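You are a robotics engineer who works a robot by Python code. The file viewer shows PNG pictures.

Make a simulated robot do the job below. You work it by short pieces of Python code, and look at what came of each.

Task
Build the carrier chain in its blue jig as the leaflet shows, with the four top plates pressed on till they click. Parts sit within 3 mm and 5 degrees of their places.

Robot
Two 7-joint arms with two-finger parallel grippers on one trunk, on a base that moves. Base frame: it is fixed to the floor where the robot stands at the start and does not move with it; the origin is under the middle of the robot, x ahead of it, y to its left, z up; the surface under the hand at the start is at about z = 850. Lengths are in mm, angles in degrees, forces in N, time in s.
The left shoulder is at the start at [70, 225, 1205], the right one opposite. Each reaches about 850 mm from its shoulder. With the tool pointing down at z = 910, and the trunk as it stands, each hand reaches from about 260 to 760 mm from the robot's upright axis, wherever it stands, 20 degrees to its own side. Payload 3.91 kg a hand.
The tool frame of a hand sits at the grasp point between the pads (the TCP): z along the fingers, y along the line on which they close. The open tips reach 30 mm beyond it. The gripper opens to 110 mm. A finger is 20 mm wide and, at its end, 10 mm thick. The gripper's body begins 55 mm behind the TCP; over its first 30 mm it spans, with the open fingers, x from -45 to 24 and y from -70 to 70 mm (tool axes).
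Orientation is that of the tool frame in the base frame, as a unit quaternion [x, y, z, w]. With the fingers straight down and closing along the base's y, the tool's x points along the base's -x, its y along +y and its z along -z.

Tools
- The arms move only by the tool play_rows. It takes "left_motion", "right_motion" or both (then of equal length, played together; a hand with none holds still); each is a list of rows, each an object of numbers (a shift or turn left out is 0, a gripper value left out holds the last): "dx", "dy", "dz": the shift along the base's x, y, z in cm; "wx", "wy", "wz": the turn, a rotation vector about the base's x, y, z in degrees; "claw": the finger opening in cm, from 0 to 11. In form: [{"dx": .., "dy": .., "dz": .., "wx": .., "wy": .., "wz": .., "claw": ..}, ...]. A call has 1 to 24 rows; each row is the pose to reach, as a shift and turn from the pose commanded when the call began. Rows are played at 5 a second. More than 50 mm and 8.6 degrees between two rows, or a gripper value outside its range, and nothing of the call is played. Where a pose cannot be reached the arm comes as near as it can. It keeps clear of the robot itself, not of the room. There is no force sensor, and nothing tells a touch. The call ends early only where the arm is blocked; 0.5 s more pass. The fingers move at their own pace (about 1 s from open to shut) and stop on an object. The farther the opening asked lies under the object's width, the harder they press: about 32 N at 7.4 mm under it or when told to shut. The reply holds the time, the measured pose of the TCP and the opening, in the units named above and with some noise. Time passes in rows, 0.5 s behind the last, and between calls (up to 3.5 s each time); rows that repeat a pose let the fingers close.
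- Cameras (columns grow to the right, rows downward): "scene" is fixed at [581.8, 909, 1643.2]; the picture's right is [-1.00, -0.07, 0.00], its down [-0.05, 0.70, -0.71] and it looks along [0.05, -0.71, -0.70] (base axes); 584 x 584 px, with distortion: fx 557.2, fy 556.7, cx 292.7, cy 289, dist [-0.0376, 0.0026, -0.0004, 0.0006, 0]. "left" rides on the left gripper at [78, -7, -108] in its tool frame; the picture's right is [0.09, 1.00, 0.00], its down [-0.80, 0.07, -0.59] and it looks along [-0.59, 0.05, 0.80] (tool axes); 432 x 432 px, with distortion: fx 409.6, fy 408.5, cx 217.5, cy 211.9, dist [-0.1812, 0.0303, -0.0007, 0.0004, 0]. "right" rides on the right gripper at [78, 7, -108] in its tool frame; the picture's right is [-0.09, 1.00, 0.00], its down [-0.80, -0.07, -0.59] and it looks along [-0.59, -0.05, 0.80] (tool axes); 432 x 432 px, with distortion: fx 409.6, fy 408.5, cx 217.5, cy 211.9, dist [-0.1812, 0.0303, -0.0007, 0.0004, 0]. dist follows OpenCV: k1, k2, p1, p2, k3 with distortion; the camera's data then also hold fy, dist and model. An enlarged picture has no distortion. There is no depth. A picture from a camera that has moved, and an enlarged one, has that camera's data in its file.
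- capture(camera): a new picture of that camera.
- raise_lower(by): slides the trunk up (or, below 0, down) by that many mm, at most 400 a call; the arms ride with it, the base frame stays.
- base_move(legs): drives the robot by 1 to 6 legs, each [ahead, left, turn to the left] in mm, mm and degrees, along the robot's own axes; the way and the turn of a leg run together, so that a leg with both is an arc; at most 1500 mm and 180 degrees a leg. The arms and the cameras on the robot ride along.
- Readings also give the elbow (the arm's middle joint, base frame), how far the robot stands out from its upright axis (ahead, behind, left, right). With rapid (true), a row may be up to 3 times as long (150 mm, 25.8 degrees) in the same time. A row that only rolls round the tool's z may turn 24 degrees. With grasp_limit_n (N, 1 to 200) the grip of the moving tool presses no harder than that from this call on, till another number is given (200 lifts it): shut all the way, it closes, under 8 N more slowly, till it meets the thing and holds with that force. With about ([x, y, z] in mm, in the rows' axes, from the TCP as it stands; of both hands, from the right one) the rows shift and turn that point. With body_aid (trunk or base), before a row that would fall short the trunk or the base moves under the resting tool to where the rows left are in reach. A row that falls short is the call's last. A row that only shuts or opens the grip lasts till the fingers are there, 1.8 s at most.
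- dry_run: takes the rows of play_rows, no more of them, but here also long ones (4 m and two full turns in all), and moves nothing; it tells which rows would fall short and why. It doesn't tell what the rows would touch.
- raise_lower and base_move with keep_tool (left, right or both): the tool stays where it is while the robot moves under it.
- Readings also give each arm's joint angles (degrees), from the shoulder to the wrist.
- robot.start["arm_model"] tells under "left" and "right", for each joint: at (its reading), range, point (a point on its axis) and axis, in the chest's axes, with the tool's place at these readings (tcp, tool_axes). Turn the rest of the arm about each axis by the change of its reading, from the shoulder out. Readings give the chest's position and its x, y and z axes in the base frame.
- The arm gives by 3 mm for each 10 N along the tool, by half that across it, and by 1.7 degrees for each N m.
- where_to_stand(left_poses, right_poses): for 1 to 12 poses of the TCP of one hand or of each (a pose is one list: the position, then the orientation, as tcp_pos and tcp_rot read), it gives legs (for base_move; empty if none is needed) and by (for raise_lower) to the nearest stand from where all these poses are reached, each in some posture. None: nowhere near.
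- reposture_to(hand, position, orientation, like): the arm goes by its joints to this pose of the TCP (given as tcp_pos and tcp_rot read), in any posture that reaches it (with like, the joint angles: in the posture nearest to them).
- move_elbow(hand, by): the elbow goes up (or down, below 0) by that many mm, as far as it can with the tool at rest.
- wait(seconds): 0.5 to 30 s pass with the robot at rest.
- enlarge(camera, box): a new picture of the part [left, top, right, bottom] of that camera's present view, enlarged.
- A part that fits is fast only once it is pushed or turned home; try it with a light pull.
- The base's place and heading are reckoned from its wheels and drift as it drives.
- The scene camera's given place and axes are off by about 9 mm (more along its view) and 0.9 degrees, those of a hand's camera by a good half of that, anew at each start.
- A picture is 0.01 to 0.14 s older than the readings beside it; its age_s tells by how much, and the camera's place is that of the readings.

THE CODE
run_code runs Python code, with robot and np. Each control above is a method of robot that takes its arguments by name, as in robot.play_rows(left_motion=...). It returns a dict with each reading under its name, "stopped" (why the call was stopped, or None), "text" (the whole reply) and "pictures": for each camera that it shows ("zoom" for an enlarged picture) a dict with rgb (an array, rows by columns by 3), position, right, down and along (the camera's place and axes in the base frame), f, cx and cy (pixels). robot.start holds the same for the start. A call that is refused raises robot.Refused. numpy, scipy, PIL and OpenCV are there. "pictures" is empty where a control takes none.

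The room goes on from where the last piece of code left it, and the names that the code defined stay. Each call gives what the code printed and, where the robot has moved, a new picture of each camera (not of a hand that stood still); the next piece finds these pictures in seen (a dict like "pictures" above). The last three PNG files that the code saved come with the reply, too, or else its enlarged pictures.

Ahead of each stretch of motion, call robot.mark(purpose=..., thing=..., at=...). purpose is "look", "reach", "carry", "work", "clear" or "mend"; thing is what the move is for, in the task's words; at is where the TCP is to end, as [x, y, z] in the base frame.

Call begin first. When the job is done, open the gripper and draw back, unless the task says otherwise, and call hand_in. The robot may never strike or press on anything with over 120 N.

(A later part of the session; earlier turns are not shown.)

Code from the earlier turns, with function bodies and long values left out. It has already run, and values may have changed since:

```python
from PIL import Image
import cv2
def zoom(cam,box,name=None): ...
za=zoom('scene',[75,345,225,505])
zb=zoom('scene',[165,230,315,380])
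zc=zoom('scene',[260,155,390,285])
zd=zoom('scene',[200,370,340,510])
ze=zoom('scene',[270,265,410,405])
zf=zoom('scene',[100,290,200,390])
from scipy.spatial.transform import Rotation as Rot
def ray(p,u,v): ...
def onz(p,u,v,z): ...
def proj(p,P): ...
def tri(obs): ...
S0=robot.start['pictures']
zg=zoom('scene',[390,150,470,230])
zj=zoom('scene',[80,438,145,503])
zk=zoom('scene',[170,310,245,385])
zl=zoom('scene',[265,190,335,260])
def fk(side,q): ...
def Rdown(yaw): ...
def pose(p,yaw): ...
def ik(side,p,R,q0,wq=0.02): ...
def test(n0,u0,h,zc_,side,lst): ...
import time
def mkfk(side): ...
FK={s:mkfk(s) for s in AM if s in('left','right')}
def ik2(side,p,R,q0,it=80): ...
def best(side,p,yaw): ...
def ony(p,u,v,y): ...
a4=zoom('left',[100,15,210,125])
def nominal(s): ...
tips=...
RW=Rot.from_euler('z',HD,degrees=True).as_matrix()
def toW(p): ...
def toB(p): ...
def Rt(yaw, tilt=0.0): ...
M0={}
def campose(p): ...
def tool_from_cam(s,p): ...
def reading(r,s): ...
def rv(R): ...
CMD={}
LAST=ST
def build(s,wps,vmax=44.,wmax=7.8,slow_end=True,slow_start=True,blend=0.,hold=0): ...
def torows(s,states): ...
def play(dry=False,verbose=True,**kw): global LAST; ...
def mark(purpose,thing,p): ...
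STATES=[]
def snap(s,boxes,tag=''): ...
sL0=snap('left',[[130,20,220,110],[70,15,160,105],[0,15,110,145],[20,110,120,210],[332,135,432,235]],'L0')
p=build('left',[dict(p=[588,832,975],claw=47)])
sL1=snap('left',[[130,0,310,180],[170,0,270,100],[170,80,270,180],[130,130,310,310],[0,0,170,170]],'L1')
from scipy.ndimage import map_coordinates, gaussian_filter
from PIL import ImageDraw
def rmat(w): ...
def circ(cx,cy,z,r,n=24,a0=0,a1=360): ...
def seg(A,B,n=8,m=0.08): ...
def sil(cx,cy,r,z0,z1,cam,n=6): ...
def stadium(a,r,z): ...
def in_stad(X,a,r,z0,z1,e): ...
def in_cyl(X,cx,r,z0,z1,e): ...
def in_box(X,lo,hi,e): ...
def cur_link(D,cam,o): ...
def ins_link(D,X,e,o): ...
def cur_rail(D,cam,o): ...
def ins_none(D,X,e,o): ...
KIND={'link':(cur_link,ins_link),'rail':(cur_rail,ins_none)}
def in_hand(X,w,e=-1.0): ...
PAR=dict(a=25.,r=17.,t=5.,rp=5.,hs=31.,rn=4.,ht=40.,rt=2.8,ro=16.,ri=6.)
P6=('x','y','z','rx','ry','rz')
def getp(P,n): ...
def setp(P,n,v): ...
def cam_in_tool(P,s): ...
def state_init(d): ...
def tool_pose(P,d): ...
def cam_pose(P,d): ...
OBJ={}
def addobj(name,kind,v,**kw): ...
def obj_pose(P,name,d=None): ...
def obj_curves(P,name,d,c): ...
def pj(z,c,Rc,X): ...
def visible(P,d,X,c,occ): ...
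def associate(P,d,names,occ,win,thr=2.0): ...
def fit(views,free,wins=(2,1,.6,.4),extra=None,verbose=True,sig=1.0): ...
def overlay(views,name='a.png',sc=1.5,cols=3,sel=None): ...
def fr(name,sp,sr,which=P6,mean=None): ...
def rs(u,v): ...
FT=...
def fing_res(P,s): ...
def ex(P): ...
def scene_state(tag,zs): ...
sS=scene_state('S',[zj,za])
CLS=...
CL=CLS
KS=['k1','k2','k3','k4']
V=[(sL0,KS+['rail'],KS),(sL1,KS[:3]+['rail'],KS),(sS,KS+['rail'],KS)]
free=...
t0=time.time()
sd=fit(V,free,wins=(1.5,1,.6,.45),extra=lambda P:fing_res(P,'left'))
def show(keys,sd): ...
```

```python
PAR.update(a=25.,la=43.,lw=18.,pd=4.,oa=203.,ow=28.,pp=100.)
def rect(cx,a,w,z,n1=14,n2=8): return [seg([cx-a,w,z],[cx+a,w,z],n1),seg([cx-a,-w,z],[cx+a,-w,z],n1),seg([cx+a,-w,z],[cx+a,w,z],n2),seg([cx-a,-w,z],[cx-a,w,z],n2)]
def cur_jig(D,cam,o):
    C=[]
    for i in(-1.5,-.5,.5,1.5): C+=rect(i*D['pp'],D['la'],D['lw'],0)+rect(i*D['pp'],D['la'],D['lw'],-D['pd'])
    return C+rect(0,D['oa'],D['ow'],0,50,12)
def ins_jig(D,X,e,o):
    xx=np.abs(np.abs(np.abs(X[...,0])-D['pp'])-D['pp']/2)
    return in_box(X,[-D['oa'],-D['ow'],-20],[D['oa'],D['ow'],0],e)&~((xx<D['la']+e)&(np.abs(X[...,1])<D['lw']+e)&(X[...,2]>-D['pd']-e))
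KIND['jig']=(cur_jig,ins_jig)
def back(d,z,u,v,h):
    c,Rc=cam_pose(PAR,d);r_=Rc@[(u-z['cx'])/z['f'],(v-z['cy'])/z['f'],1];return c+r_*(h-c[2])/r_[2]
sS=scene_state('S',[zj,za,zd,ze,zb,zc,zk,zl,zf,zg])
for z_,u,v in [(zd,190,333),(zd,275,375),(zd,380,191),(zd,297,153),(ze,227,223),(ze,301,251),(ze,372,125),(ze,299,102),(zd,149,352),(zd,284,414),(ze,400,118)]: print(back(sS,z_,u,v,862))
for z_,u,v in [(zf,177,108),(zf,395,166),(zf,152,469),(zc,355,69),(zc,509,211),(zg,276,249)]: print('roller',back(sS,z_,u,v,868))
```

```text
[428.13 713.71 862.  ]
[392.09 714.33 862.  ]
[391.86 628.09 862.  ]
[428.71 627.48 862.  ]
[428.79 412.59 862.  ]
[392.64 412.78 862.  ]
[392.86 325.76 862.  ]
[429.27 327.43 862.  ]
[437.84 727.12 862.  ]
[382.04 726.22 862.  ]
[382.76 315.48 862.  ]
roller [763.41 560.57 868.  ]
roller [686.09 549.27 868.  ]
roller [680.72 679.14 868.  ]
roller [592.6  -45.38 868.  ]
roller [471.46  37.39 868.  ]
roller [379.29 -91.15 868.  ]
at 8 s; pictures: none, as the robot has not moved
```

```python
PAR.update(oa=205.,ow=28.)
addobj('jig','jig',[410.5,520.7,862,0,0,90.1])
sSj=scene_state('S',[zd,ze])
V=[(sSj,['jig'],['jig'])]
free={**fr('jig.',5,2,('x','y','z','rz')),**{k:(None,2) for k in('la','lw','pd','oa','ow')}}
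sd=fit(V,free,wins=(2,1.2,.8,.6));show(free,sd)
def overlay(views,name='a.png',sc=1.5,cols=3,sel=None):
    ims=[]
    for d,names,occ in views:
        c,Rc=cam_pose(PAR,d);XS=[]
        for n in names:
            X,_=obj_curves(PAR,n,d,c);XS.append(X[visible(PAR,d,X,c,occ)])
        X=np.vstack(XS)
        for zi,z in enumerate(d['z']):
            if sel is not None and zi not in sel:continue
            H=int(432*sc);k=H/z['rgb'].shape[0];im=Image.fromarray(z['rgb']).resize((H,H),Image.LANCZOS);dr=ImageDraw.Draw(im)
            for u,v in (pj(z,c,Rc,X)+.5)*k:
                if 0<u<H and 0<v<H:dr.rectangle([round(u-1),round(v-1),round(u),round(v)],fill=(255,0,255))
            ims.append(np.array(im))
    cols=min(cols,len(ims))
    while len(ims)%cols:ims.append(ims[0]*0)
    Image.fromarray(np.vstack([np.hstack(ims[i:i+cols]) for i in range(0,len(ims),cols)])).save(name)
overlay(V,sc=2)
```

```text
edges 448 median px 0.32 extra 
jig.x=409.83±0.12 jig.y=522.90±0.27 jig.z=864.19±0.41 jig.rz=90.09±0.02 la=42.87±0.07 lw=17.87±0.04 pd=2.81±0.16 oa=204.24±0.15 ow=27.52±0.05
at 8 s; pictures: a.png
```

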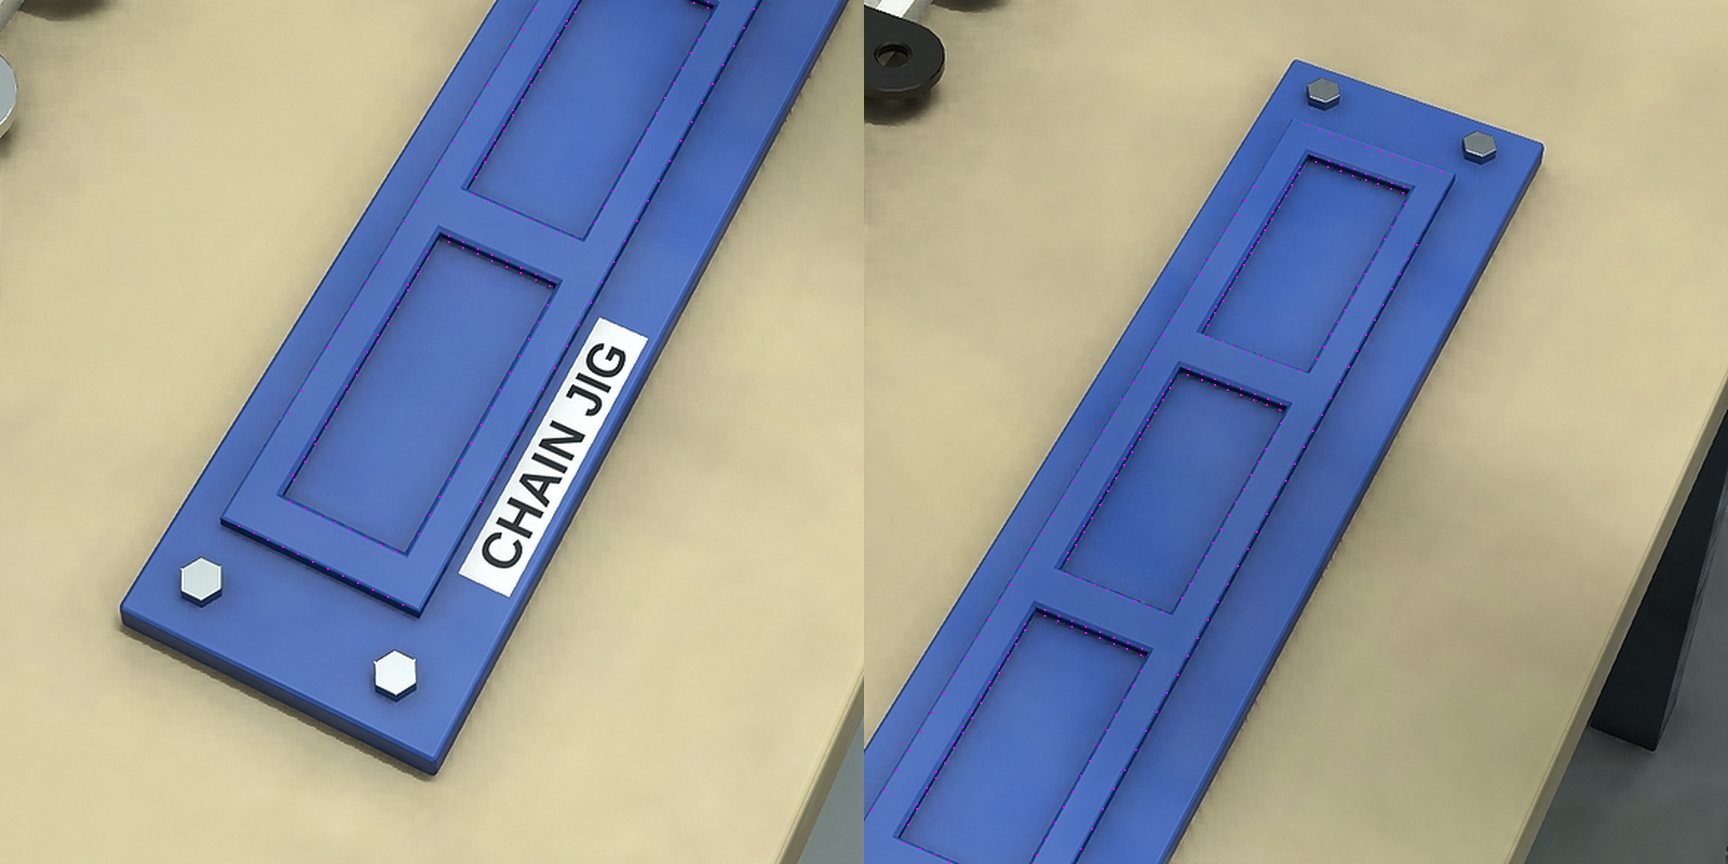

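```python
r=play(left=build('left',[dict(p=[590,832.7,892.8],claw=45)],vmax=35))
BX=[[150,30,290,170],[140,140,290,290],[120,110,220,210],[230,110,330,210],[0,30,170,200]]
sL2=snap('left',BX,'L2');state_init(sL2)
V=[(sL2,['k1','k2','rail'],KS)]
free={**fr('L2.',1.5,.1,mean=0)}
sd=fit(V,free,wins=(2,1.2,.7,.45));show(free,sd)
print(tool_pose(PAR,sL2)[0],obj_pose(PAR,'k1')[0])
overlay(V,sc=1.25)
```

```text
left t=9.4 n=4 cmd [590.  832.7 892.8   0.    0.   45. ] read-cmd [ 0.26 -1.13  1.3 ] [0.05 0.36 0.05] cam-cmd [-1.03 -0.88  0.15] [-0.06  0.48  0.06] w 44.8 q [-66. 146.  19.  98. -32.  13. 148.]
edges 392 median px 0.68 extra 
L2.x=-0.21±0.02 L2.y=0.51±0.01 L2.z=-0.21±0.05 L2.rx=0.05±0.03 L2.ry=-0.09±0.03 L2.rz=-0.10±0.02
[589.4  832.21 893.31] [589.04 832.97 867.94]
at 9 s; pictures: scene, left, a.png
```

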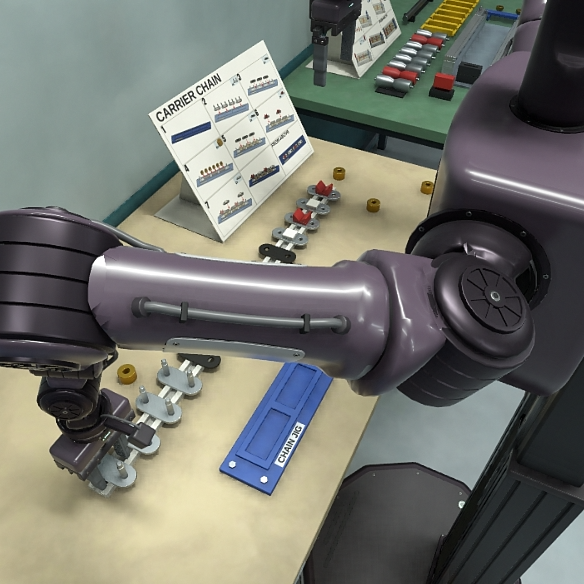

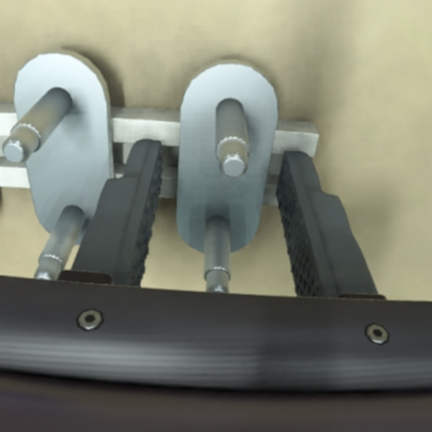

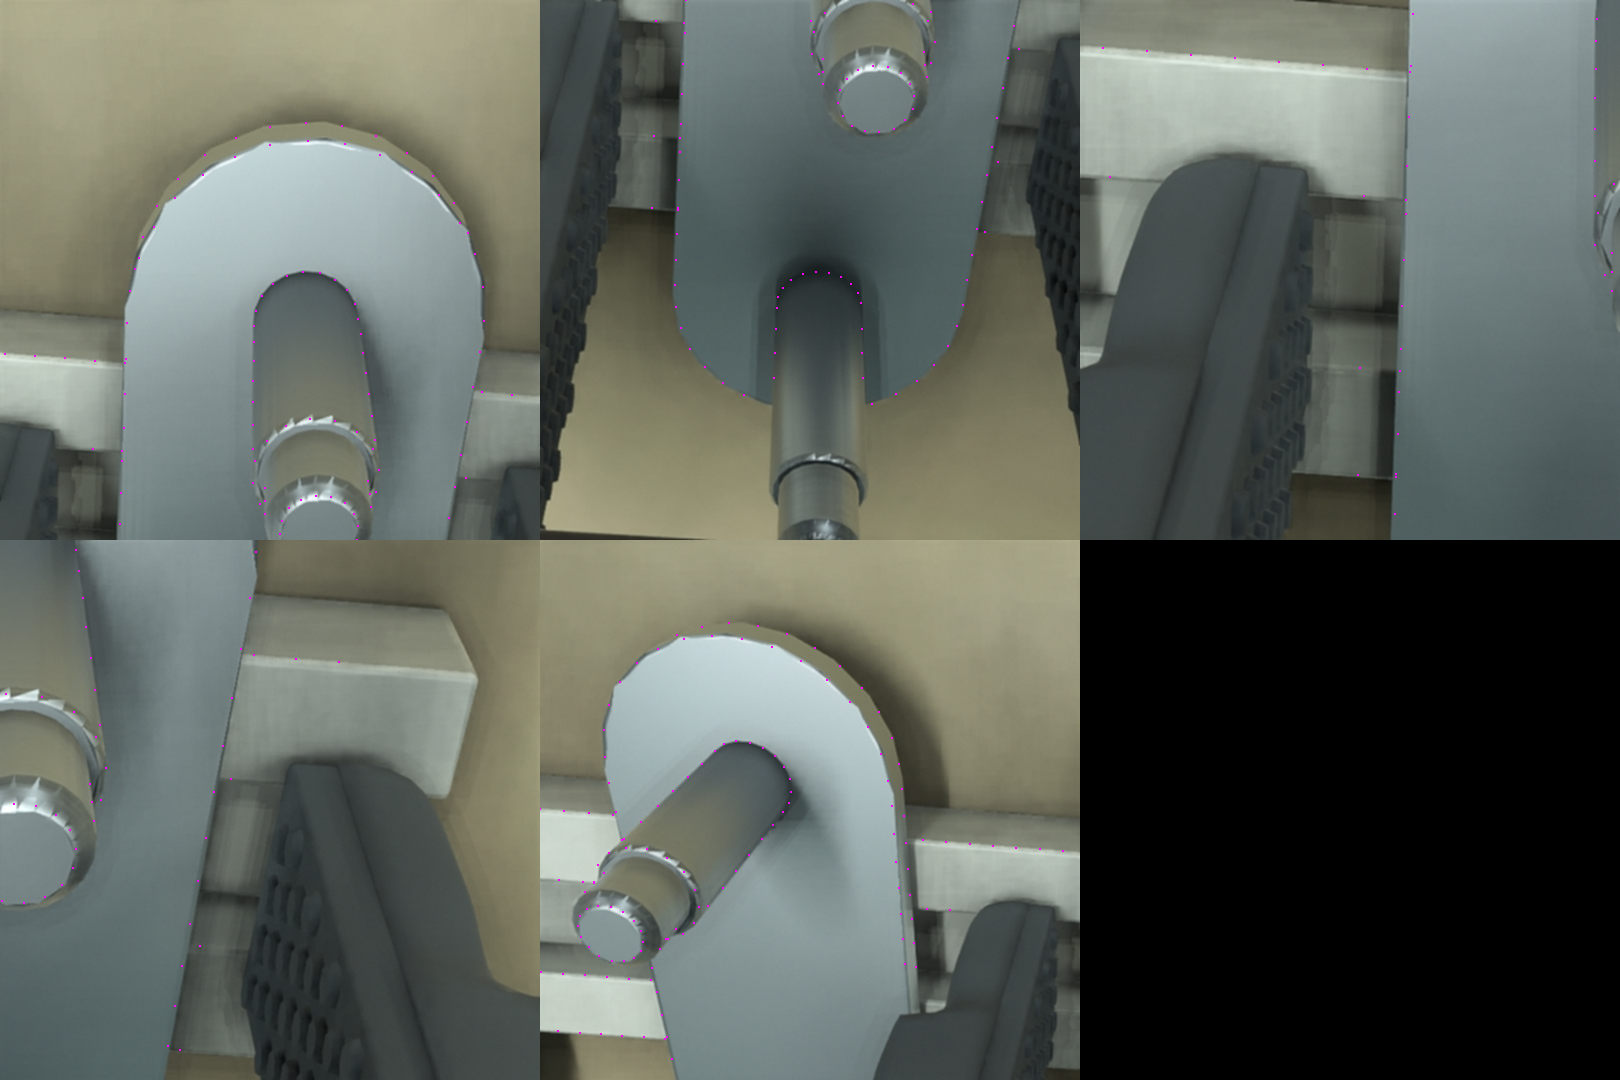

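```python
def pocket(i): # i=1..4 from the label end
    p,R=obj_pose(PAR,'jig');return p+R@[(2.5-i)*100,0,0]
print([pocket(i) for i in(1,2,3,4)])
for i in(1,2,3,4):
    pk=pocket(i)
    p=build('left',[dict(p=[590,832.7,965],blend=40),dict(p=[pk[0],pk[1],960],yaw=-90,blend=30),dict(p=[pk[0],pk[1],910])])
    print(i,len(p),play(dry=True,left=p))
# self-motion of the arm at this pose
q=np.array(LAST['left_joint angles'],float);P_,Q_,_,_=FK['left'](q)
for k in range(16):
    for j in range(10):
        P2,Q2,pts,J=FK['left'](q);nv=np.linalg.svd(J)[2][-1]
        if k==0 and j==0: nv*=np.sign(nv[0])
        else: nv*=np.sign(nv@pn)
        pn=nv;q=q+nv*1.6+np.linalg.pinv(J)@np.r_[P_-P2,rv(Q_@Q2.T)*3]
    print(np.round(q),np.round(pts[3]))
print(toW(LAST['left_elbow']),LAST['chest position'])
```

```text
[array([409.58, 672.9 , 864.19]), array([409.75, 572.9 , 864.19]), array([409.91, 472.9 , 864.19]), array([410.08, 372.9 , 864.19])]
1 15 left hand would fall short: row 14, 15 (row 14: joint 1, 2 at its end (1 is at the shoulder); short by 26.0 mm and 2.0 degrees; another posture of the arm reaches the last pose; with body_aid the robot looks for a place from which the rows are in reach)
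2 16 left hand would fall short: row 10, 11, 12, 13, 14, 15, 16 (row 10: joint 1, 2 at its end (1 is at the shoulder); short by 10.0 mm and 2.0 degrees; another posture of the arm reaches the last pose; with body_aid the robot looks for a place from which the rows are in reach)
3 16 left hand would fall short: row 8, 9, 10, 11, 12, 13, 14, 15, 16 (row 8: joint 1, 2 at its end (1 is at the shoulder); short by 28.0 mm and 6.0 degrees; another posture of the arm reaches the last pose; with body_aid the robot looks for a place from which the rows are in reach)
4 16 left hand would fall short: row 6, 7, 8, 9, 10, 11, 12, 13, 14, 15, 16 (row 6: joint 1, 2 at its end (1 is at the shoulder); short by 7.0 mm and 1.0 degrees; the last pose is in reach with the trunk moved by -50.0 mm; with body_aid the robot looks for a place from which the rows are in reach)
[-64. 153.  11.  98. -22.  16. 154.] [315. 361. 100.]
[-63. 160.   3.  99. -12.  17. 160.] [325. 329. 112.]
[-63. 168.  -4.  99.  -2.  18. 166.] [335. 294. 117.]
[-64. 175. -11.  99.   8.  17. 173.] [342. 258. 116.]
[-66. 182. -18.  99.  19.  16. 180.] [347. 223. 108.]
[-69. 189. -26.  98.  28.  14. 186.] [350. 189.  94.]
[-73. 196. -34.  97.  38.  11. 192.] [350. 158.  74.]
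[-78. 201. -43.  96.  47.   8. 197.] [348. 132.  49.]
[-84. 206. -52.  94.  55.   3. 202.] [343. 110.  22.]
[-90. 210. -62.  93.  62.  -2. 207.] [337.  94.  -7.]
[-98. 212. -72.  92.  69.  -7. 211.] [329.  83. -37.]
[-105.  213.  -83.   90.   75.  -12.  214.] [319.  76. -66.]
[-113.  214.  -94.   89.   81.  -18.  217.] [309.  75. -95.]
[-120.  213. -105.   87.   86.  -25.  220.] [ 298.   78. -123.]
[-127.  211. -116.   85.   92.  -31.  222.] [ 286.   86. -151.]
[-134.  207. -126.   84.   98.  -39.  223.] [ 274.   99. -176.]
[ 429.26  913.51 1390.  ] [313.8, 434.5, 1304.4]
at 9 s; pictures: scene
```

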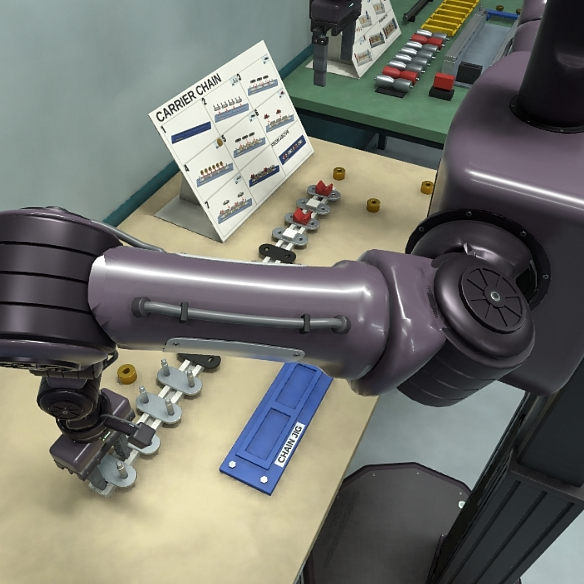

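```python
def chest(r=None):
    r=r or LAST;return toW(r['chest position']),RW.T@np.array(r['chest axes']).T
def ikW(s,p,yaw,q0,tilt=0):
    c,C=chest();return ik2(s,C.T@(np.array(p)-c),C.T@Rt(yaw,tilt),q0,80)
def swing(s,qa,qb):
    c,C=chest()
    for t in np.linspace(0,1,11):
        P,Q,pts,_=FK[s](qa+(qb-qa)*t);print(np.round(c+C@P),'tilt',round(np.degrees(np.arccos(-(C@Q)[2,2]))),'elbow',np.round(c+C@pts[3]))
qa,e,m,_=ikW('left',[575,825,1000],-15,np.array(LAST['left_joint angles']));print(qa,e,m)
for z in(1000,):
  qb,e,m,_=ikW('left',[410,685,z],-90,[78,41,-121,122,-60,-28,76]);print(qb,e,m)
  swing('left',qa,qb)
```

```text
[-52.01 133.43  29.32 108.17 -53.34  14.8  127.71] 2.9695633160992013e-10 13.57071594289198
[ 108.59   46.63 -120.23  140.68  -69.77   -4.37   89.85] 4.137601123974821e-09 3.3240568563033435
code25:9: RuntimeWarning: invalid value encountered in arccos
  P,Q,pts,_=FK[s](qa+(qb-qa)*t);print(np.round(c+C@P),'tilt',round(np.degrees(np.arccos(-(C@Q)[2,2]))),'elbow',np.round(c+C@pts[3]))
Traceback (most recent call last):
  File "code25", line 13, in <module>
    swing('left',qa,qb)
    ~~~~~^^^^^^^^^^^^^^
  File "code25", line 9, in swing
    P,Q,pts,_=FK[s](qa+(qb-qa)*t);print(np.round(c+C@P),'tilt',round(np.degrees(np.arccos(-(C@Q)[2,2]))),'elbow',np.round(c+C@pts[3]))
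                                                               ~~~~~^^^^^^^^^^^^^^^^^^^^^^^^^^^^^^^^^^^^
ValueError: cannot convert float NaN to integer
at 9 s; pictures: none, as the robot has not moved
```

```python
def swing(s,qa,qb):
    c,C=chest()
    for t in np.linspace(0,1,9):
        P,Q,pts,_=FK[s](qa+(qb-qa)*t);print(np.round(c+C@P),'tilt',round(np.degrees(np.arccos(np.clip(-(C@Q)[2,2],-1,1)))),'elbow',np.round(c+C@pts[3]))
for p_,y in(([410,685,980],-90),([480,740,980],-60),([410,685,950],-90)):
  qb,e,m,_=ikW('left',p_,y,[78,41,-121,122,-60,-28,76]);print(qb,e,m)
  swing('left',qa,qb)
```

```text
[ 105.45   45.72 -122.22  138.75  -67.91   -8.23   88.33] 4.3422097459797944e-10 5.246228393520852
[ 575.  825. 1000.] tilt 0 elbow [ 371.  957. 1422.]
[ 543.  920. 1023.] tilt 4 elbow [ 297.  997. 1433.]
[ 499.  945. 1010.] tilt 4 elbow [ 235. 1026. 1405.]
[472. 905. 981.] tilt 11 elbow [ 204. 1043. 1352.]
[464. 822. 961.] tilt 19 elbow [ 212. 1046. 1296.]
[456. 730. 963.] tilt 25 elbow [ 254. 1037. 1257.]
[436. 662. 973.] tilt 24 elbow [ 314. 1016. 1253.]
[413. 645. 978.] tilt 16 elbow [ 372.  986. 1287.]
[410. 685. 980.] tilt 0 elbow [ 409.  949. 1353.]
[ 108.49   54.74 -124.94  126.93  -67.97   -3.05   98.29] 7.297209590661764e-11 16.03393840582946
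[ 575.  825. 1000.] tilt 0 elbow [ 371.  957. 1422.]
[ 551.  929. 1029.] tilt 5 elbow [ 298.  994. 1437.]
[ 509.  971. 1023.] tilt 5 elbow [ 236. 1022. 1416.]
[482. 951. 993.] tilt 8 elbow [ 201. 1039. 1369.]
[476. 886. 966.] tilt 15 elbow [ 201. 1046. 1317.]
[480. 806. 955.] tilt 21 elbow [ 233. 1043. 1278.]
[479. 740. 959.] tilt 21 elbow [ 285. 1030. 1269.]
[475. 714. 967.] tilt 14 elbow [ 338. 1009. 1295.]
[480. 740. 980.] tilt 0 elbow [ 373.  982. 1353.]
[  99.2    45.12 -123.1   135.36  -66.18  -13.73   85.38] 2.003906735385014e-09 8.642160145471422
[ 575.  825. 1000.] tilt 0 elbow [ 371.  957. 1422.]
[ 543.  924. 1018.] tilt 4 elbow [ 298.  997. 1431.]
[ 496.  954. 1002.] tilt 4 elbow [ 238. 1026. 1403.]
[466. 917. 967.] tilt 9 elbow [ 206. 1043. 1350.]
[456. 836. 941.] tilt 17 elbow [ 212. 1046. 1293.]
[449. 743. 936.] tilt 22 elbow [ 252. 1036. 1252.]
[432. 672. 943.] tilt 22 elbow [ 311. 1015. 1242.]
[412. 650. 947.] tilt 15 elbow [ 372.  985. 1269.]
[410. 685. 950.] tilt 0 elbow [ 415.  947. 1329.]
at 9 s; pictures: none, as the robot has not moved
```

```python
def cur(s):
    c=CMD[s];return np.r_[c['p'],c['yaw'],c['tilt'],c['claw']]
def grip_row(s,w):
    k=cur(s);k[5]=w;return k
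def withclaw(s,w,wps,**kw):
    old=CMD[s]['claw'];g=grip_row(s,w);CMD[s]['claw']=w
    try:p=build(s,wps,**kw)
    finally:CMD[s]['claw']=old
    return [g]+p
mark('reach','pin link',CMD['left']['p'])
r=play(left=[grip_row('left',24)])
mark('carry','pin link',[409.6,672.9,895])
r=play(left=build('left',[dict(p=[590,832.7,945],blend=25),dict(p=[575,828,985],yaw=-8)]))
HB=[[150,40,300,190],[140,140,290,290]]
sL3=snap('left',HB,'L3');state_init(sL3)
addobj('h','link',[0,0,-25.4,0,0,0],held=True)
V=[(sL3,['h'],['h'])]
sd=fit(V,fr('h.',3,3),wins=(2,1.2,.7,.45));show(fr('h.',3,3),sd)
overlay(V,sc=1.25)
```

```text
left t=10.1 n=1 cmd [590.  832.7 892.8   0.    0.   24. ] read-cmd [-0.23 -1.01  1.7 ] [0.11 0.02 0.05] cam-cmd [-1.28 -0.59  1.28] [ 0.3   0.04 -0.06] w 33.4 q [-66. 146.  19.  98. -32.  13. 148.]
left t=11.4 n=4 cmd [575. 828. 985.  -8.   0.  24.] read-cmd [-1.32 -0.28  0.5 ] [-0.11 -0.01 -0.07] cam-cmd [-1.56  0.72  2.35] [-0.03  0.11 -0.1 ] w 33.4 q [-50. 138.  22. 109. -46.  16. 137.]
edges 158 median px 0.67 extra 
h.x=0.01±0.06 h.y=-0.05±0.03 h.z=-25.81±0.10 h.rx=-0.47±0.05 h.ry=0.14±0.04 h.rz=0.23±0.06
at 11 s; pictures: scene, left, a.png
```

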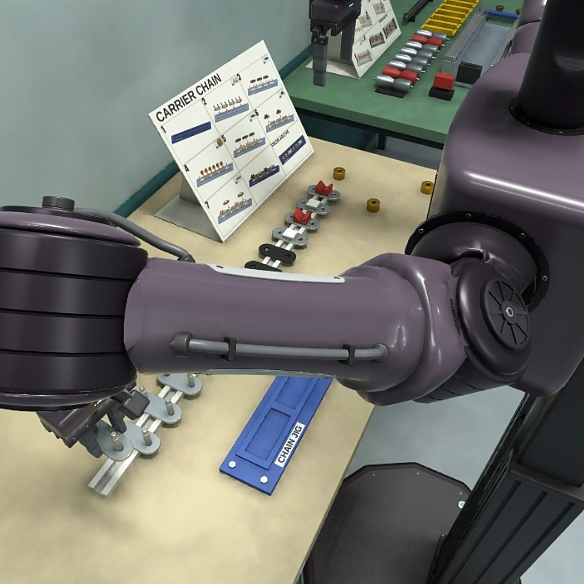

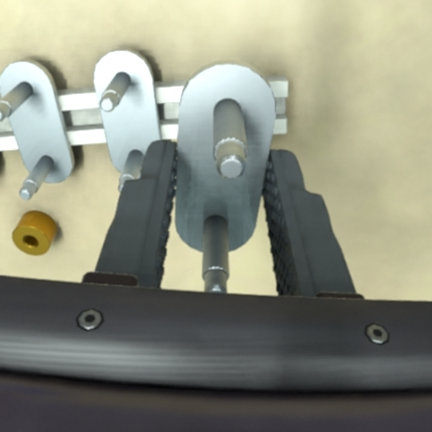

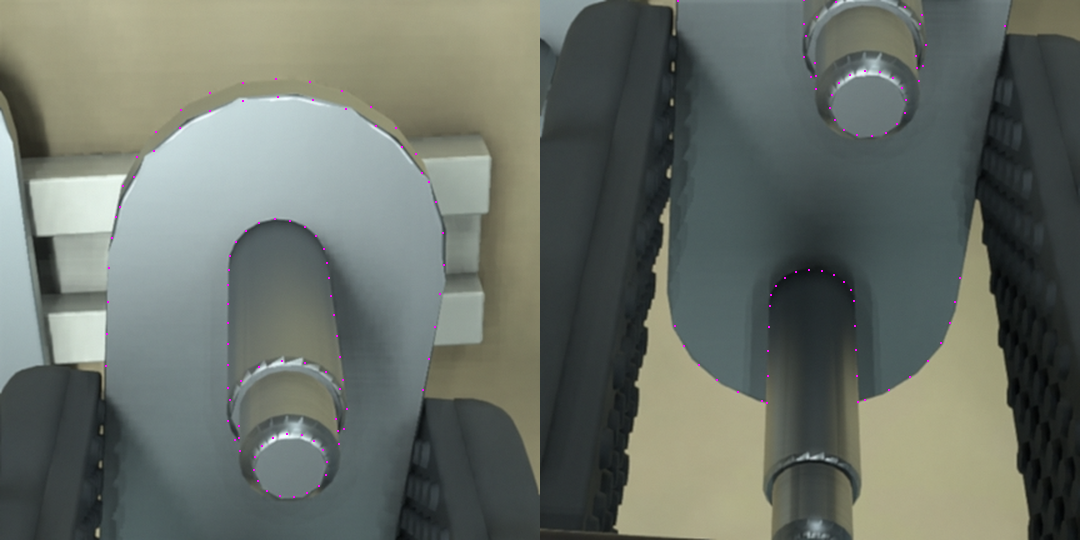

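```python
def repost(s,p,yaw,like):
    global LAST
    q,e,m,_=ikW(s,p,yaw,like)
    r=robot.reposture_to(hand=s,position=[float(x) for x in toB(p)],orientation=[float(x) for x in Rot.from_matrix(RW@Rt(yaw)).as_quat()],like=[float(x) for x in q])
    LAST=r;CMD[s].update(p=np.array(p,float),yaw=float(yaw),tilt=0.)
    p1,R1=reading(r,s);print(r['stopped'],r['time'],'read-cmd',p1-p,rv(R1@Rt(yaw).T),r[s+'_joint angles'],r[s+'_gripper_width'],'chest',toW(r['chest position']))
    return r
r=repost('left',[442,688,950],-90,[78,41,-121,122,-60,-28,76])
sL4=snap('left',HB+[[30,0,200,170],[0,100,170,270]],'L4');state_init(sL4)
print(sL4['pc']-CMD['left']['p'])
V=[(sL4,['h','jig'],['h','jig'])]
overlay(V,sc=1.25,cols=2)
```

```text
None 17.6 read-cmd [ 0.23 -0.55 -1.  ] [ 0.13  0.19 -0.07] [-64.2, 144.5, 40.3, 132.2, -51.1, -5.1, 85.6] 33.4 chest [ 126.    519.63 1301.2 ]
[ 0.33 -0.74  0.06]
at 18 s; pictures: scene, left, a.png
```

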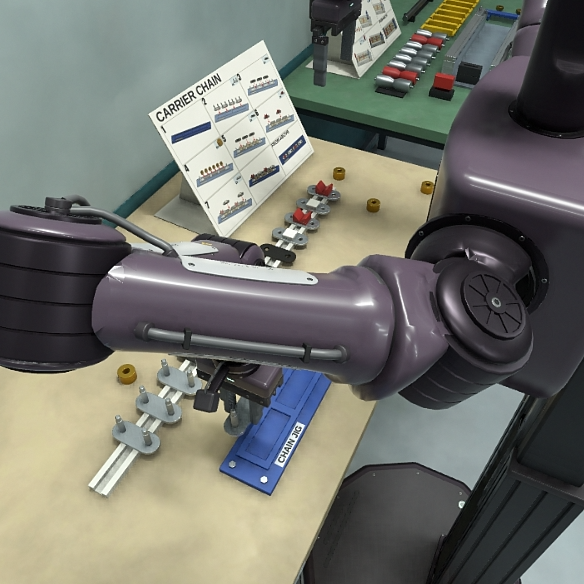

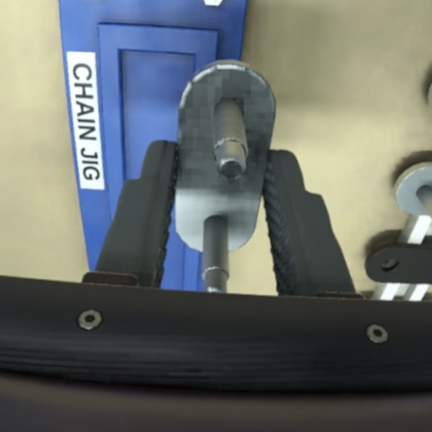

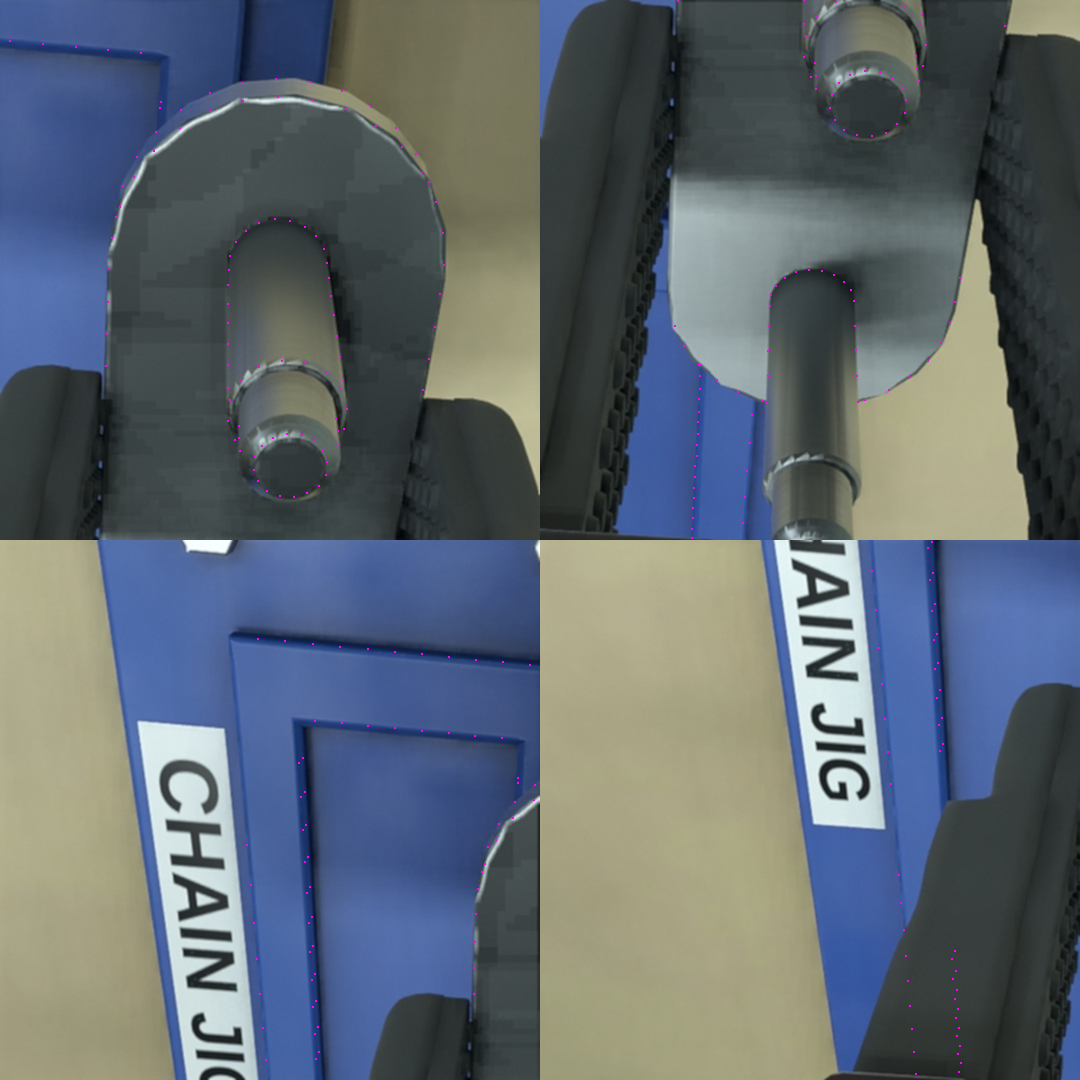

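```python
print(LAST['text'])
qa=np.array([-50,138,22,109,-46,16,137.]);qb,e,m,_=ikW('left',[442,688,950],-90,[78,41,-121,122,-60,-28,76]);print(qb,e,m)
swing('left',qa,qb)
for tgt in ([409.6,673,897],[409.6,673,930],[430,680,910]):
    print(tgt,play(dry=True,left=build('left',[dict(p=tgt)])))
def dry_states(s,lst): return play(dry=True,**{s:[np.r_[p,y,0,24] for p,y in lst]})
for via in ([440,900,950],[440,980,950],[380,950,950],[440,1050,950],[350,1000,950],[300,1000,950],[500,1100,950]):
    print(via,dry_states('left',[(via,-60),([410,673,950],-90),([410,573,900],-90)])[:200])
```

```text
time: 17.6
left_tcp_pos: [669.2, 469.4, 949.0]
left_tcp_rot: [0.83, 0.557, 0.0, -0.002]
left_gripper_width: 33.4
left_joint angles: [-64.2, 144.5, 40.3, 132.2, -51.1, -5.1, 85.6]
left_elbow: [736.1, 682.8, 1393.3]
right_tcp_pos: [563.8, -68.4, 1236.3]
right_tcp_rot: [0.192, 0.981, 0.0, -0.001]
right_gripper_width: 109.9
right_joint angles: [-9.9, 136.8, 16.8, 106.0, -76.2, 44.3, 123.1]
right_elbow: [263.3, -5.9, 1518.5]
trunk travel left (down, up): [-800.0, 140.0]
robot x, y, heading: [311.9, 440.2, -22.2]
stands out: [478.0, 265.0, 466.0, 506.0]
chest position: [313.0, 433.5, 1301.2]
chest axes: [[0.9262, -0.3771, -0.0035], [0.3771, 0.9262, 0.0006], [0.003, -0.0019, 1.0]]
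[ 101.13   45.2  -123.09  130.38  -65.46   -9.75   80.71] 4.0186704554291043e-10 13.622487558937223
[569. 827. 985.] tilt 0 elbow [ 379.  940. 1434.]
[ 542.  932. 1012.] tilt 5 elbow [ 302.  985. 1445.]
[497. 966. 999.] tilt 5 elbow [ 237. 1019. 1416.]
[469. 932. 964.] tilt 10 elbow [ 202. 1039. 1361.]
[463. 851. 936.] tilt 18 elbow [ 206. 1045. 1301.]
[461. 756. 930.] tilt 24 elbow [ 246. 1037. 1257.]
[451. 683. 937.] tilt 23 elbow [ 308. 1016. 1245.]
[437. 656. 944.] tilt 15 elbow [ 370.  985. 1272.]
[442. 688. 950.] tilt 0 elbow [ 413.  946. 1334.]
[409.6, 673, 897] left hand would fall short: row 2, 3 (row 2: joint 1, 2 at its end (1 is at the shoulder); short by 34.0 mm and 0.0 degrees; another posture of the arm reaches the last pose; with body_aid the robot looks for a place from which the rows are in reach)
[409.6, 673, 930] left hand would fall short: row 1 (row 1: joint 1, 2 at its end (1 is at the shoulder); short by 19.0 mm and 0.0 degrees; another posture of the arm reaches the last pose; with body_aid the robot looks for a place from which the rows are in reach)
[430, 680, 910] left hand would fall short: row 1 (row 1: joint 1, 2 at its end (1 is at the shoulder); short by 25.0 mm and 0.0 degrees; another posture of the arm reaches the last pose; with body_aid the robot looks for a place from which the rows are in reach)
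[440, 900, 950] every row is in reach
[440, 980, 950] left hand would fall short: row 3 (row 3: joint 1, 2 at its end (1 is at the shoulder); short by 113.0 mm and 0.0 degrees; another posture of the arm reaches the last pose; with body_aid the robot loo
[380, 950, 950] every row is in reach
[440, 1050, 950] left hand would fall short: row 3 (row 3: joint 1, 2 at its end (1 is at the shoulder); short by 109.0 mm and 0.0 degrees; another posture of the arm reaches the last pose; with body_aid the robot loo
[350, 1000, 950] every row is in reach
[300, 1000, 950] every row is in reach
[500, 1100, 950] left hand would fall short: row 3 (row 3: joint 1, 2 at its end (1 is at the shoulder); short by 110.0 mm and 0.0 degrees; another posture of the arm reaches the last pose; with body_aid the robot loo
at 18 s; pictures: scene
```

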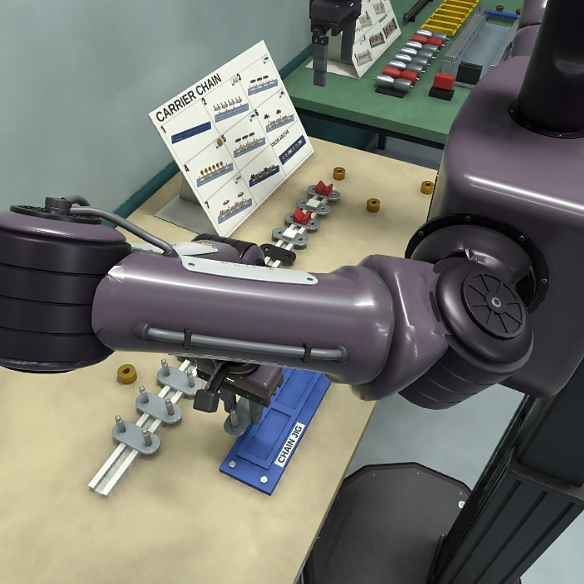

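```python
def rowpath(via,yaw=-75,end=[410,675,935]):
    return build('left',[dict(p=via,yaw=yaw,blend=25),dict(p=end,yaw=-90)],vmax=40)
res={}
for n_ in(360,400,440):
  for u_ in(780,820,860,900):
    t=play(dry=True,left=rowpath([n_,u_,950],-90))
    print(n_,u_,t[:110])
```

```text
360 780 left hand would fall short: row 7 (row 7: joint 1, 2 at its end (1 is at the shoulder); short by 11.0 mm and 0
360 820 left hand would fall short: row 9 (row 9: joint 1, 2 at its end (1 is at the shoulder); short by 11.0 mm and 0
360 860 every row is in reach
360 900 left hand would fall short: row 13 (row 13: joint 1, 2 at its end (1 is at the shoulder); short by 10.0 mm and
400 780 left hand would fall short: row 7 (row 7: joint 1, 2 at its end (1 is at the shoulder); short by 10.0 mm and 0
400 820 left hand would fall short: row 9 (row 9: joint 1, 2 at its end (1 is at the shoulder); short by 10.0 mm and 0
400 860 left hand would fall short: row 11 (row 11: joint 1, 2 at its end (1 is at the shoulder); short by 10.0 mm and
400 900 left hand would fall short: row 12 (row 12: joint 1, 2 at its end (1 is at the shoulder); short by 10.0 mm and
440 780 left hand would fall short: row 7 (row 7: joint 1, 2 at its end (1 is at the shoulder); short by 10.0 mm and 0
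440 820 left hand would fall short: row 8 (row 8: joint 1, 2 at its end (1 is at the shoulder); short by 10.0 mm and 0
440 860 left hand would fall short: row 10 (row 10: joint 1, 2 at its end (1 is at the shoulder); short by 10.0 mm and
440 900 left hand would fall short: row 12 (row 12: joint 1, 2 at its end (1 is at the shoulder); short by 10.0 mm and
at 18 s; pictures: scene
```

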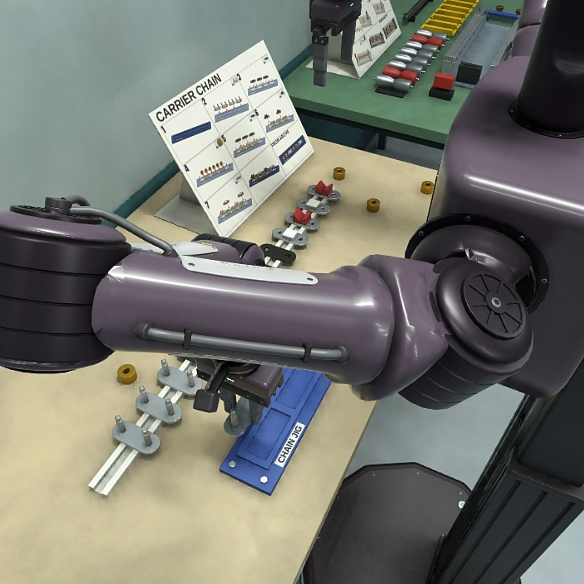

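```python
t0=time.time()
for z_,yw in((950,-90),(930,-90),(950,-75)):
  print('z',z_,'yaw',yw)
  for n_ in(320,340,360,380,410):
    print(n_,['ok' if play(dry=True,left=rowpath([n_,u_,z_],yw)).startswith('every') else '--' for u_ in(800,820,840,860,880,900,930)])
print(time.time()-t0)
```

```text
z 950 yaw -90
320 ['--', '--', '--', '--', 'ok', 'ok', 'ok']
340 ['--', '--', '--', 'ok', '--', 'ok', '--']
360 ['--', '--', '--', 'ok', '--', '--', 'ok']
380 ['--', '--', '--', '--', '--', '--', '--']
410 ['--', '--', '--', '--', '--', '--', '--']
z 930 yaw -90
320 ['--', '--', '--', 'ok', '--', '--', 'ok']
340 ['--', '--', '--', '--', '--', '--', 'ok']
360 ['--', '--', '--', '--', '--', '--', '--']
380 ['--', '--', '--', '--', '--', '--', '--']
410 ['--', '--', '--', '--', '--', '--', '--']
z 950 yaw -75
320 ['--', '--', '--', '--', 'ok', 'ok', 'ok']
340 ['--', '--', '--', 'ok', 'ok', 'ok', '--']
360 ['--', '--', '--', 'ok', '--', 'ok', 'ok']
380 ['--', '--', '--', '--', '--', 'ok', 'ok']
410 ['--', '--', '--', '--', '--', 'ok', 'ok']
15.969349145889282
at 18 s; pictures: scene
```

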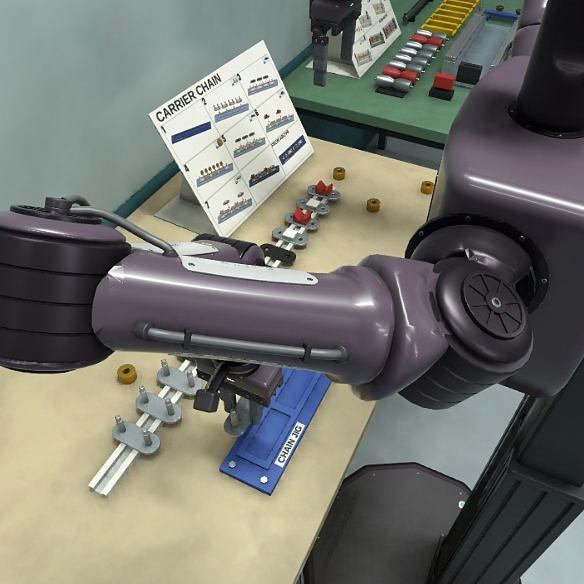

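```python
p=build('left',[dict(p=[345,885,950],yaw=-75)],vmax=40)
print(play(dry=True,left=p))
mark('carry','pin link',[409.6,672.9,895])
r=play(left=p)
print(toW(r['left_elbow']))
for e in([410,675,935],[410,573,900],[410,473,895],[410,423,895],[410,373,895]):
    print(e,play(dry=True,left=build('left',[dict(p=[410,675,935],yaw=-90,blend=10),dict(p=e)]))[:220])
```

```text
every row is in reach
left t=20.1 n=8 cmd [345. 885. 950. -75.   0.  24.] read-cmd [ 0.49 -0.17 -2.3 ] [-0.15 -0.31  0.07] cam-cmd [ 0.87  0.82 -0.75] [-0.05 -0.41 -0.08] w 33.4 q [ -3. 120. -41. 141. -38. -10.  51.]
[ 214.11 1017.53 1437.8 ]
[410, 675, 935] every row is in reach
[410, 573, 900] every row is in reach
[410, 473, 895] every row is in reach
[410, 423, 895] every row is in reach
[410, 373, 895] every row is in reach
at 20 s; pictures: scene, left
```

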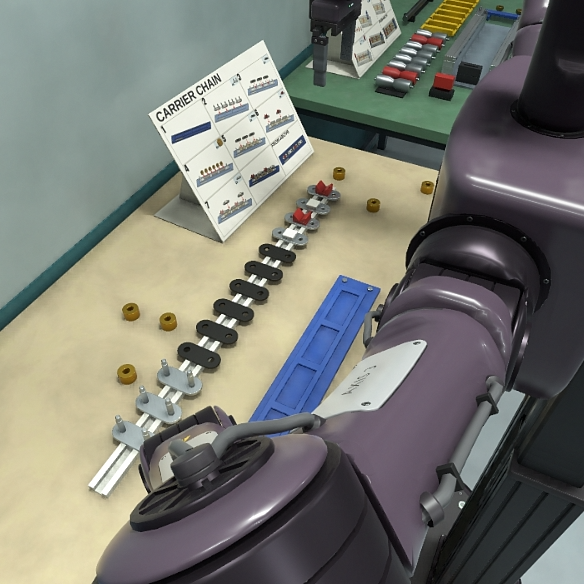

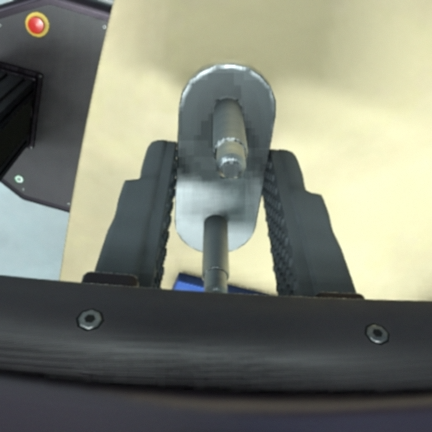

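```python
def in_hand(X,w,e=-1.0):
    Y=np.abs(X[...,1])-w/2;x=np.abs(X[...,0]);z=X[...,2]
    f=(x<10.5-e)&(Y>.2+e)&(z<30-e)&(Y<np.where(z>8,12.5,21)-e)|((x<14-e)&(Y>4)&(Y<24-e)&(z<10))
    return f|((z<-50)&(X[...,0]<28)&(np.abs(X[...,1])<75))
PAR.update(bw=44.,ba=239.)
def cur_jig(D,cam,o):
    C=[]
    for i in(-1.5,-.5,.5,1.5): C+=rect(i*D['pp'],D['la'],D['lw'],0,22,14)+rect(i*D['pp'],D['la'],D['lw'],-D['pd'],22,14)
    return C+rect(0,D['oa'],D['ow'],0,100,20)+rect(0,D['ba'],D['bw'],-D['pd'],110,20)[:2]
KIND['jig']=(cur_jig,ins_jig)
V=[(sL4,['h','jig'],['h','jig']),(sSj,['jig'],['jig'])]
free={**fr('jig.',3,1,('x','y','z','rz')),**fr('L4.',.6,.08,mean=0),**fr('h.',3,3),**fr('S.',2,.1),**{k:(None,2) for k in('la','lw','pd','oa','ow','bw')}}
sd=fit(V,free,wins=(2,1.2,.8,.5));show(free,sd)
overlay(V[:1],sc=1.6,sel=[0,2])
pk=pocket(1)
p=build('left',[dict(p=[pk[0],pk[1]+8,940],yaw=-90,blend=25),dict(p=[pk[0],pk[1],906])],vmax=40)
print(play(dry=True,left=p+[np.r_[410,473,900,-90,0,24]]))
```

```text
edges 1151 median px 0.31 extra 
jig.x=409.64±0.61 jig.y=522.42±0.58 jig.z=861.60±0.70 jig.rz=90.11±0.07 L4.x=0.04±0.57 L4.y=0.08±0.57 L4.z=0.29±0.57 L4.rx=-0.01±0.08 L4.ry=-0.02±0.08 L4.rz=-0.02±0.06 h.x=-0.18±0.06 h.y=0.03±0.02 h.z=-25.57±0.11 h.rx=-0.31±0.06 h.ry=0.63±0.05 h.rz=0.16±0.05 S.x=-6.37±1.23 S.y=-0.62±0.83 S.z=0.19±1.16 S.rx=0.43±0.06 S.ry=1.20±0.08 S.rz=-0.09±0.07 la=42.83±0.05 lw=17.82±0.03 pd=2.56±0.11 oa=204.15±0.07 ow=27.49±0.04 bw=44.88±0.08
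every row is in reach
at 20 s; pictures: scene, a.png
```

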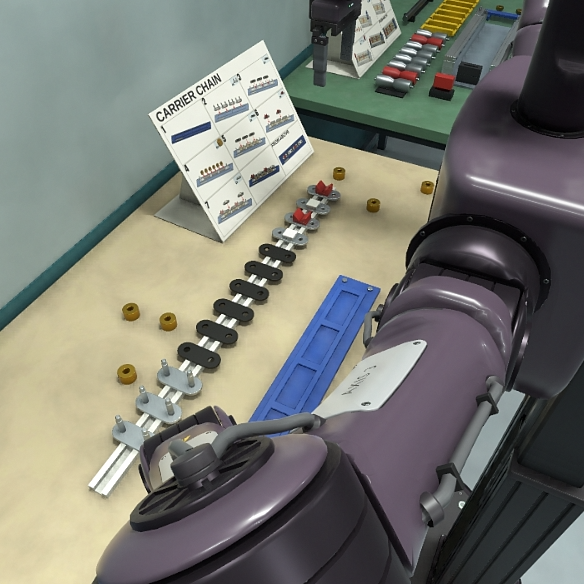

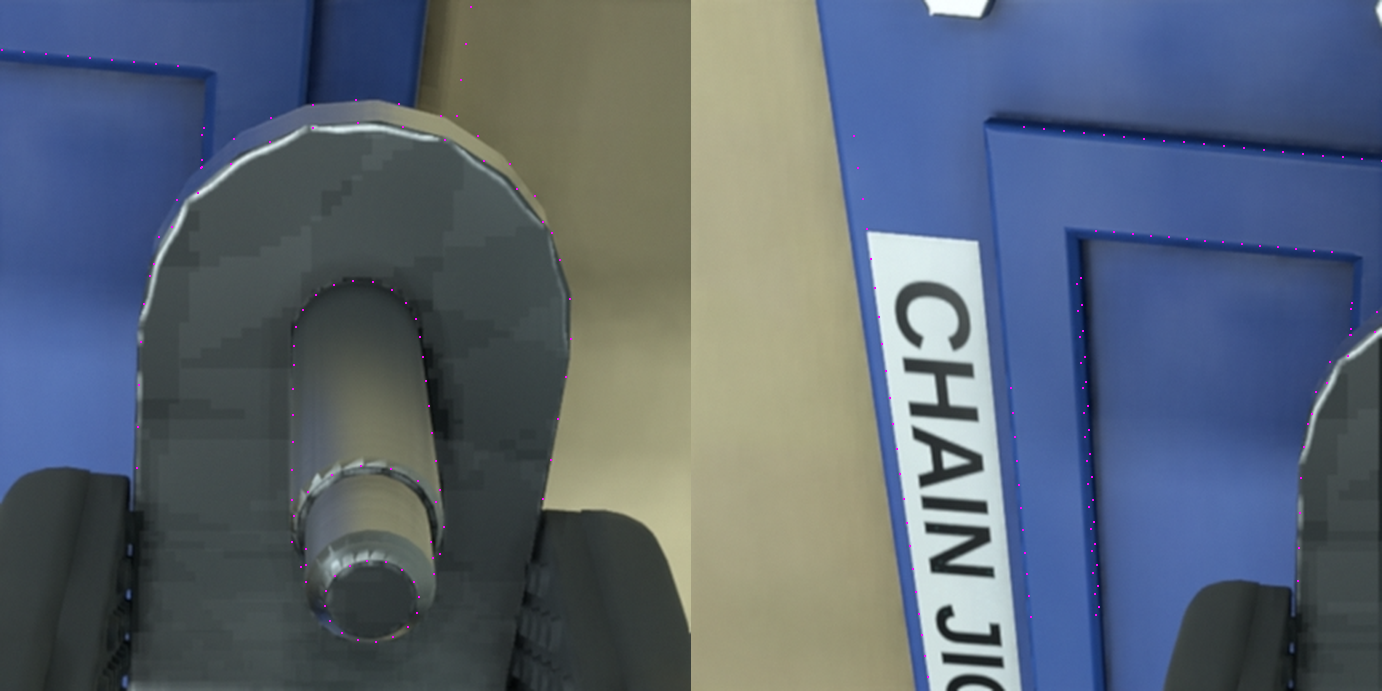

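```python
PAR.update(bw=47.5,bw2=40.5)
def cur_jig(D,cam,o):
    C=[]
    for i in(-1.5,-.5,.5,1.5): C+=rect(i*D['pp'],D['la'],D['lw'],0,22,14)+rect(i*D['pp'],D['la'],D['lw'],-D['pd'],22,14)
    return C+rect(0,D['oa'],D['ow'],0,100,20)+[seg([-236,D['bw'],-3],[236,D['bw'],-3],110,0),seg([-236,-D['bw2'],-3],[236,-D['bw2'],-3],110,0)]
KIND['jig']=(cur_jig,ins_jig)
p=build('left',[dict(p=[pk[0],pk[1]+8,940],yaw=-90,blend=25),dict(p=[pk[0],pk[1],902])],vmax=40)
t=play(dry=True,left=p+[np.r_[410,473,900,-90,0,24]]);print(t)
if t.startswith('every'):
    r=play(left=p)
    JB=[[150,40,300,190],[140,140,290,290],[60,0,210,150],[230,0,380,150]]
    sL5=snap('left',JB,'L5');state_init(sL5)
    V=[(sL5,['h','jig'],['h','jig']),(sL4,['h','jig'],['h','jig']),(sSj,['jig'],['jig'])]
    free={**fr('jig.',3,1,('x','y','z','rz')),**fr('L4.',.6,.08,mean=0),**fr('L5.',.6,.08,mean=0),**fr('h.',3,3),**fr('S.',2,.1),**{k:(None,2) for k in('la','lw','pd','oa','ow','bw','bw2')}}
    sd=fit(V,free,wins=(2,1.2,.8,.5));show(free,sd)
    overlay(V[:1],sc=1.6,cols=2)
    print(obj_pose(PAR,'h',sL5)[0]-pocket(1),rv(obj_pose(PAR,'h',sL5)[1]@rmat([0,0,90])))
```

```text
every row is in reach
left t=23.1 n=8 cmd [409.35 672.42 902.   -90.     0.    24.  ] read-cmd [-0.9  -0.91  2.9 ] [ 0.32  0.06 -0.07] cam-cmd [-1.67 -1.14  1.3 ] [ 0.22  0.03 -0.08] w 33.4 q [  77.   46. -108.  129.  -74.  -24.   81.]
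edges 1756 median px 0.24 extra 
jig.x=409.90±0.44 jig.y=522.82±0.42 jig.z=862.85±0.46 jig.rz=90.14±0.05 L4.x=0.05±0.42 L4.y=0.38±0.42 L4.z=1.21±0.43 L4.rx=-0.01±0.07 L4.ry=0.06±0.08 L4.rz=-0.06±0.05 L5.x=-0.06±0.42 L5.y=-0.47±0.42 L5.z=-1.23±0.43 L5.rx=0.06±0.07 L5.ry=-0.00±0.08 L5.rz=0.05±0.05 h.x=-0.20±0.04 h.y=0.00±0.02 h.z=-25.54±0.08 h.rx=-0.35±0.04 h.ry=0.63±0.03 h.rz=0.17±0.04 S.x=-6.33±1.14 S.y=0.27±0.68 S.z=-0.09±1.05 S.rx=0.35±0.06 S.ry=1.19±0.08 S.rz=-0.08±0.05 la=42.81±0.04 lw=17.42±0.02 pd=2.51±0.10 oa=204.16±0.06 ow=27.58±0.03 bw=47.54±0.05 bw2=39.28±0.05
[-1.54 -1.55 14.47] [0.96 0.39 0.15]
at 23 s; pictures: scene, left, a.png
```

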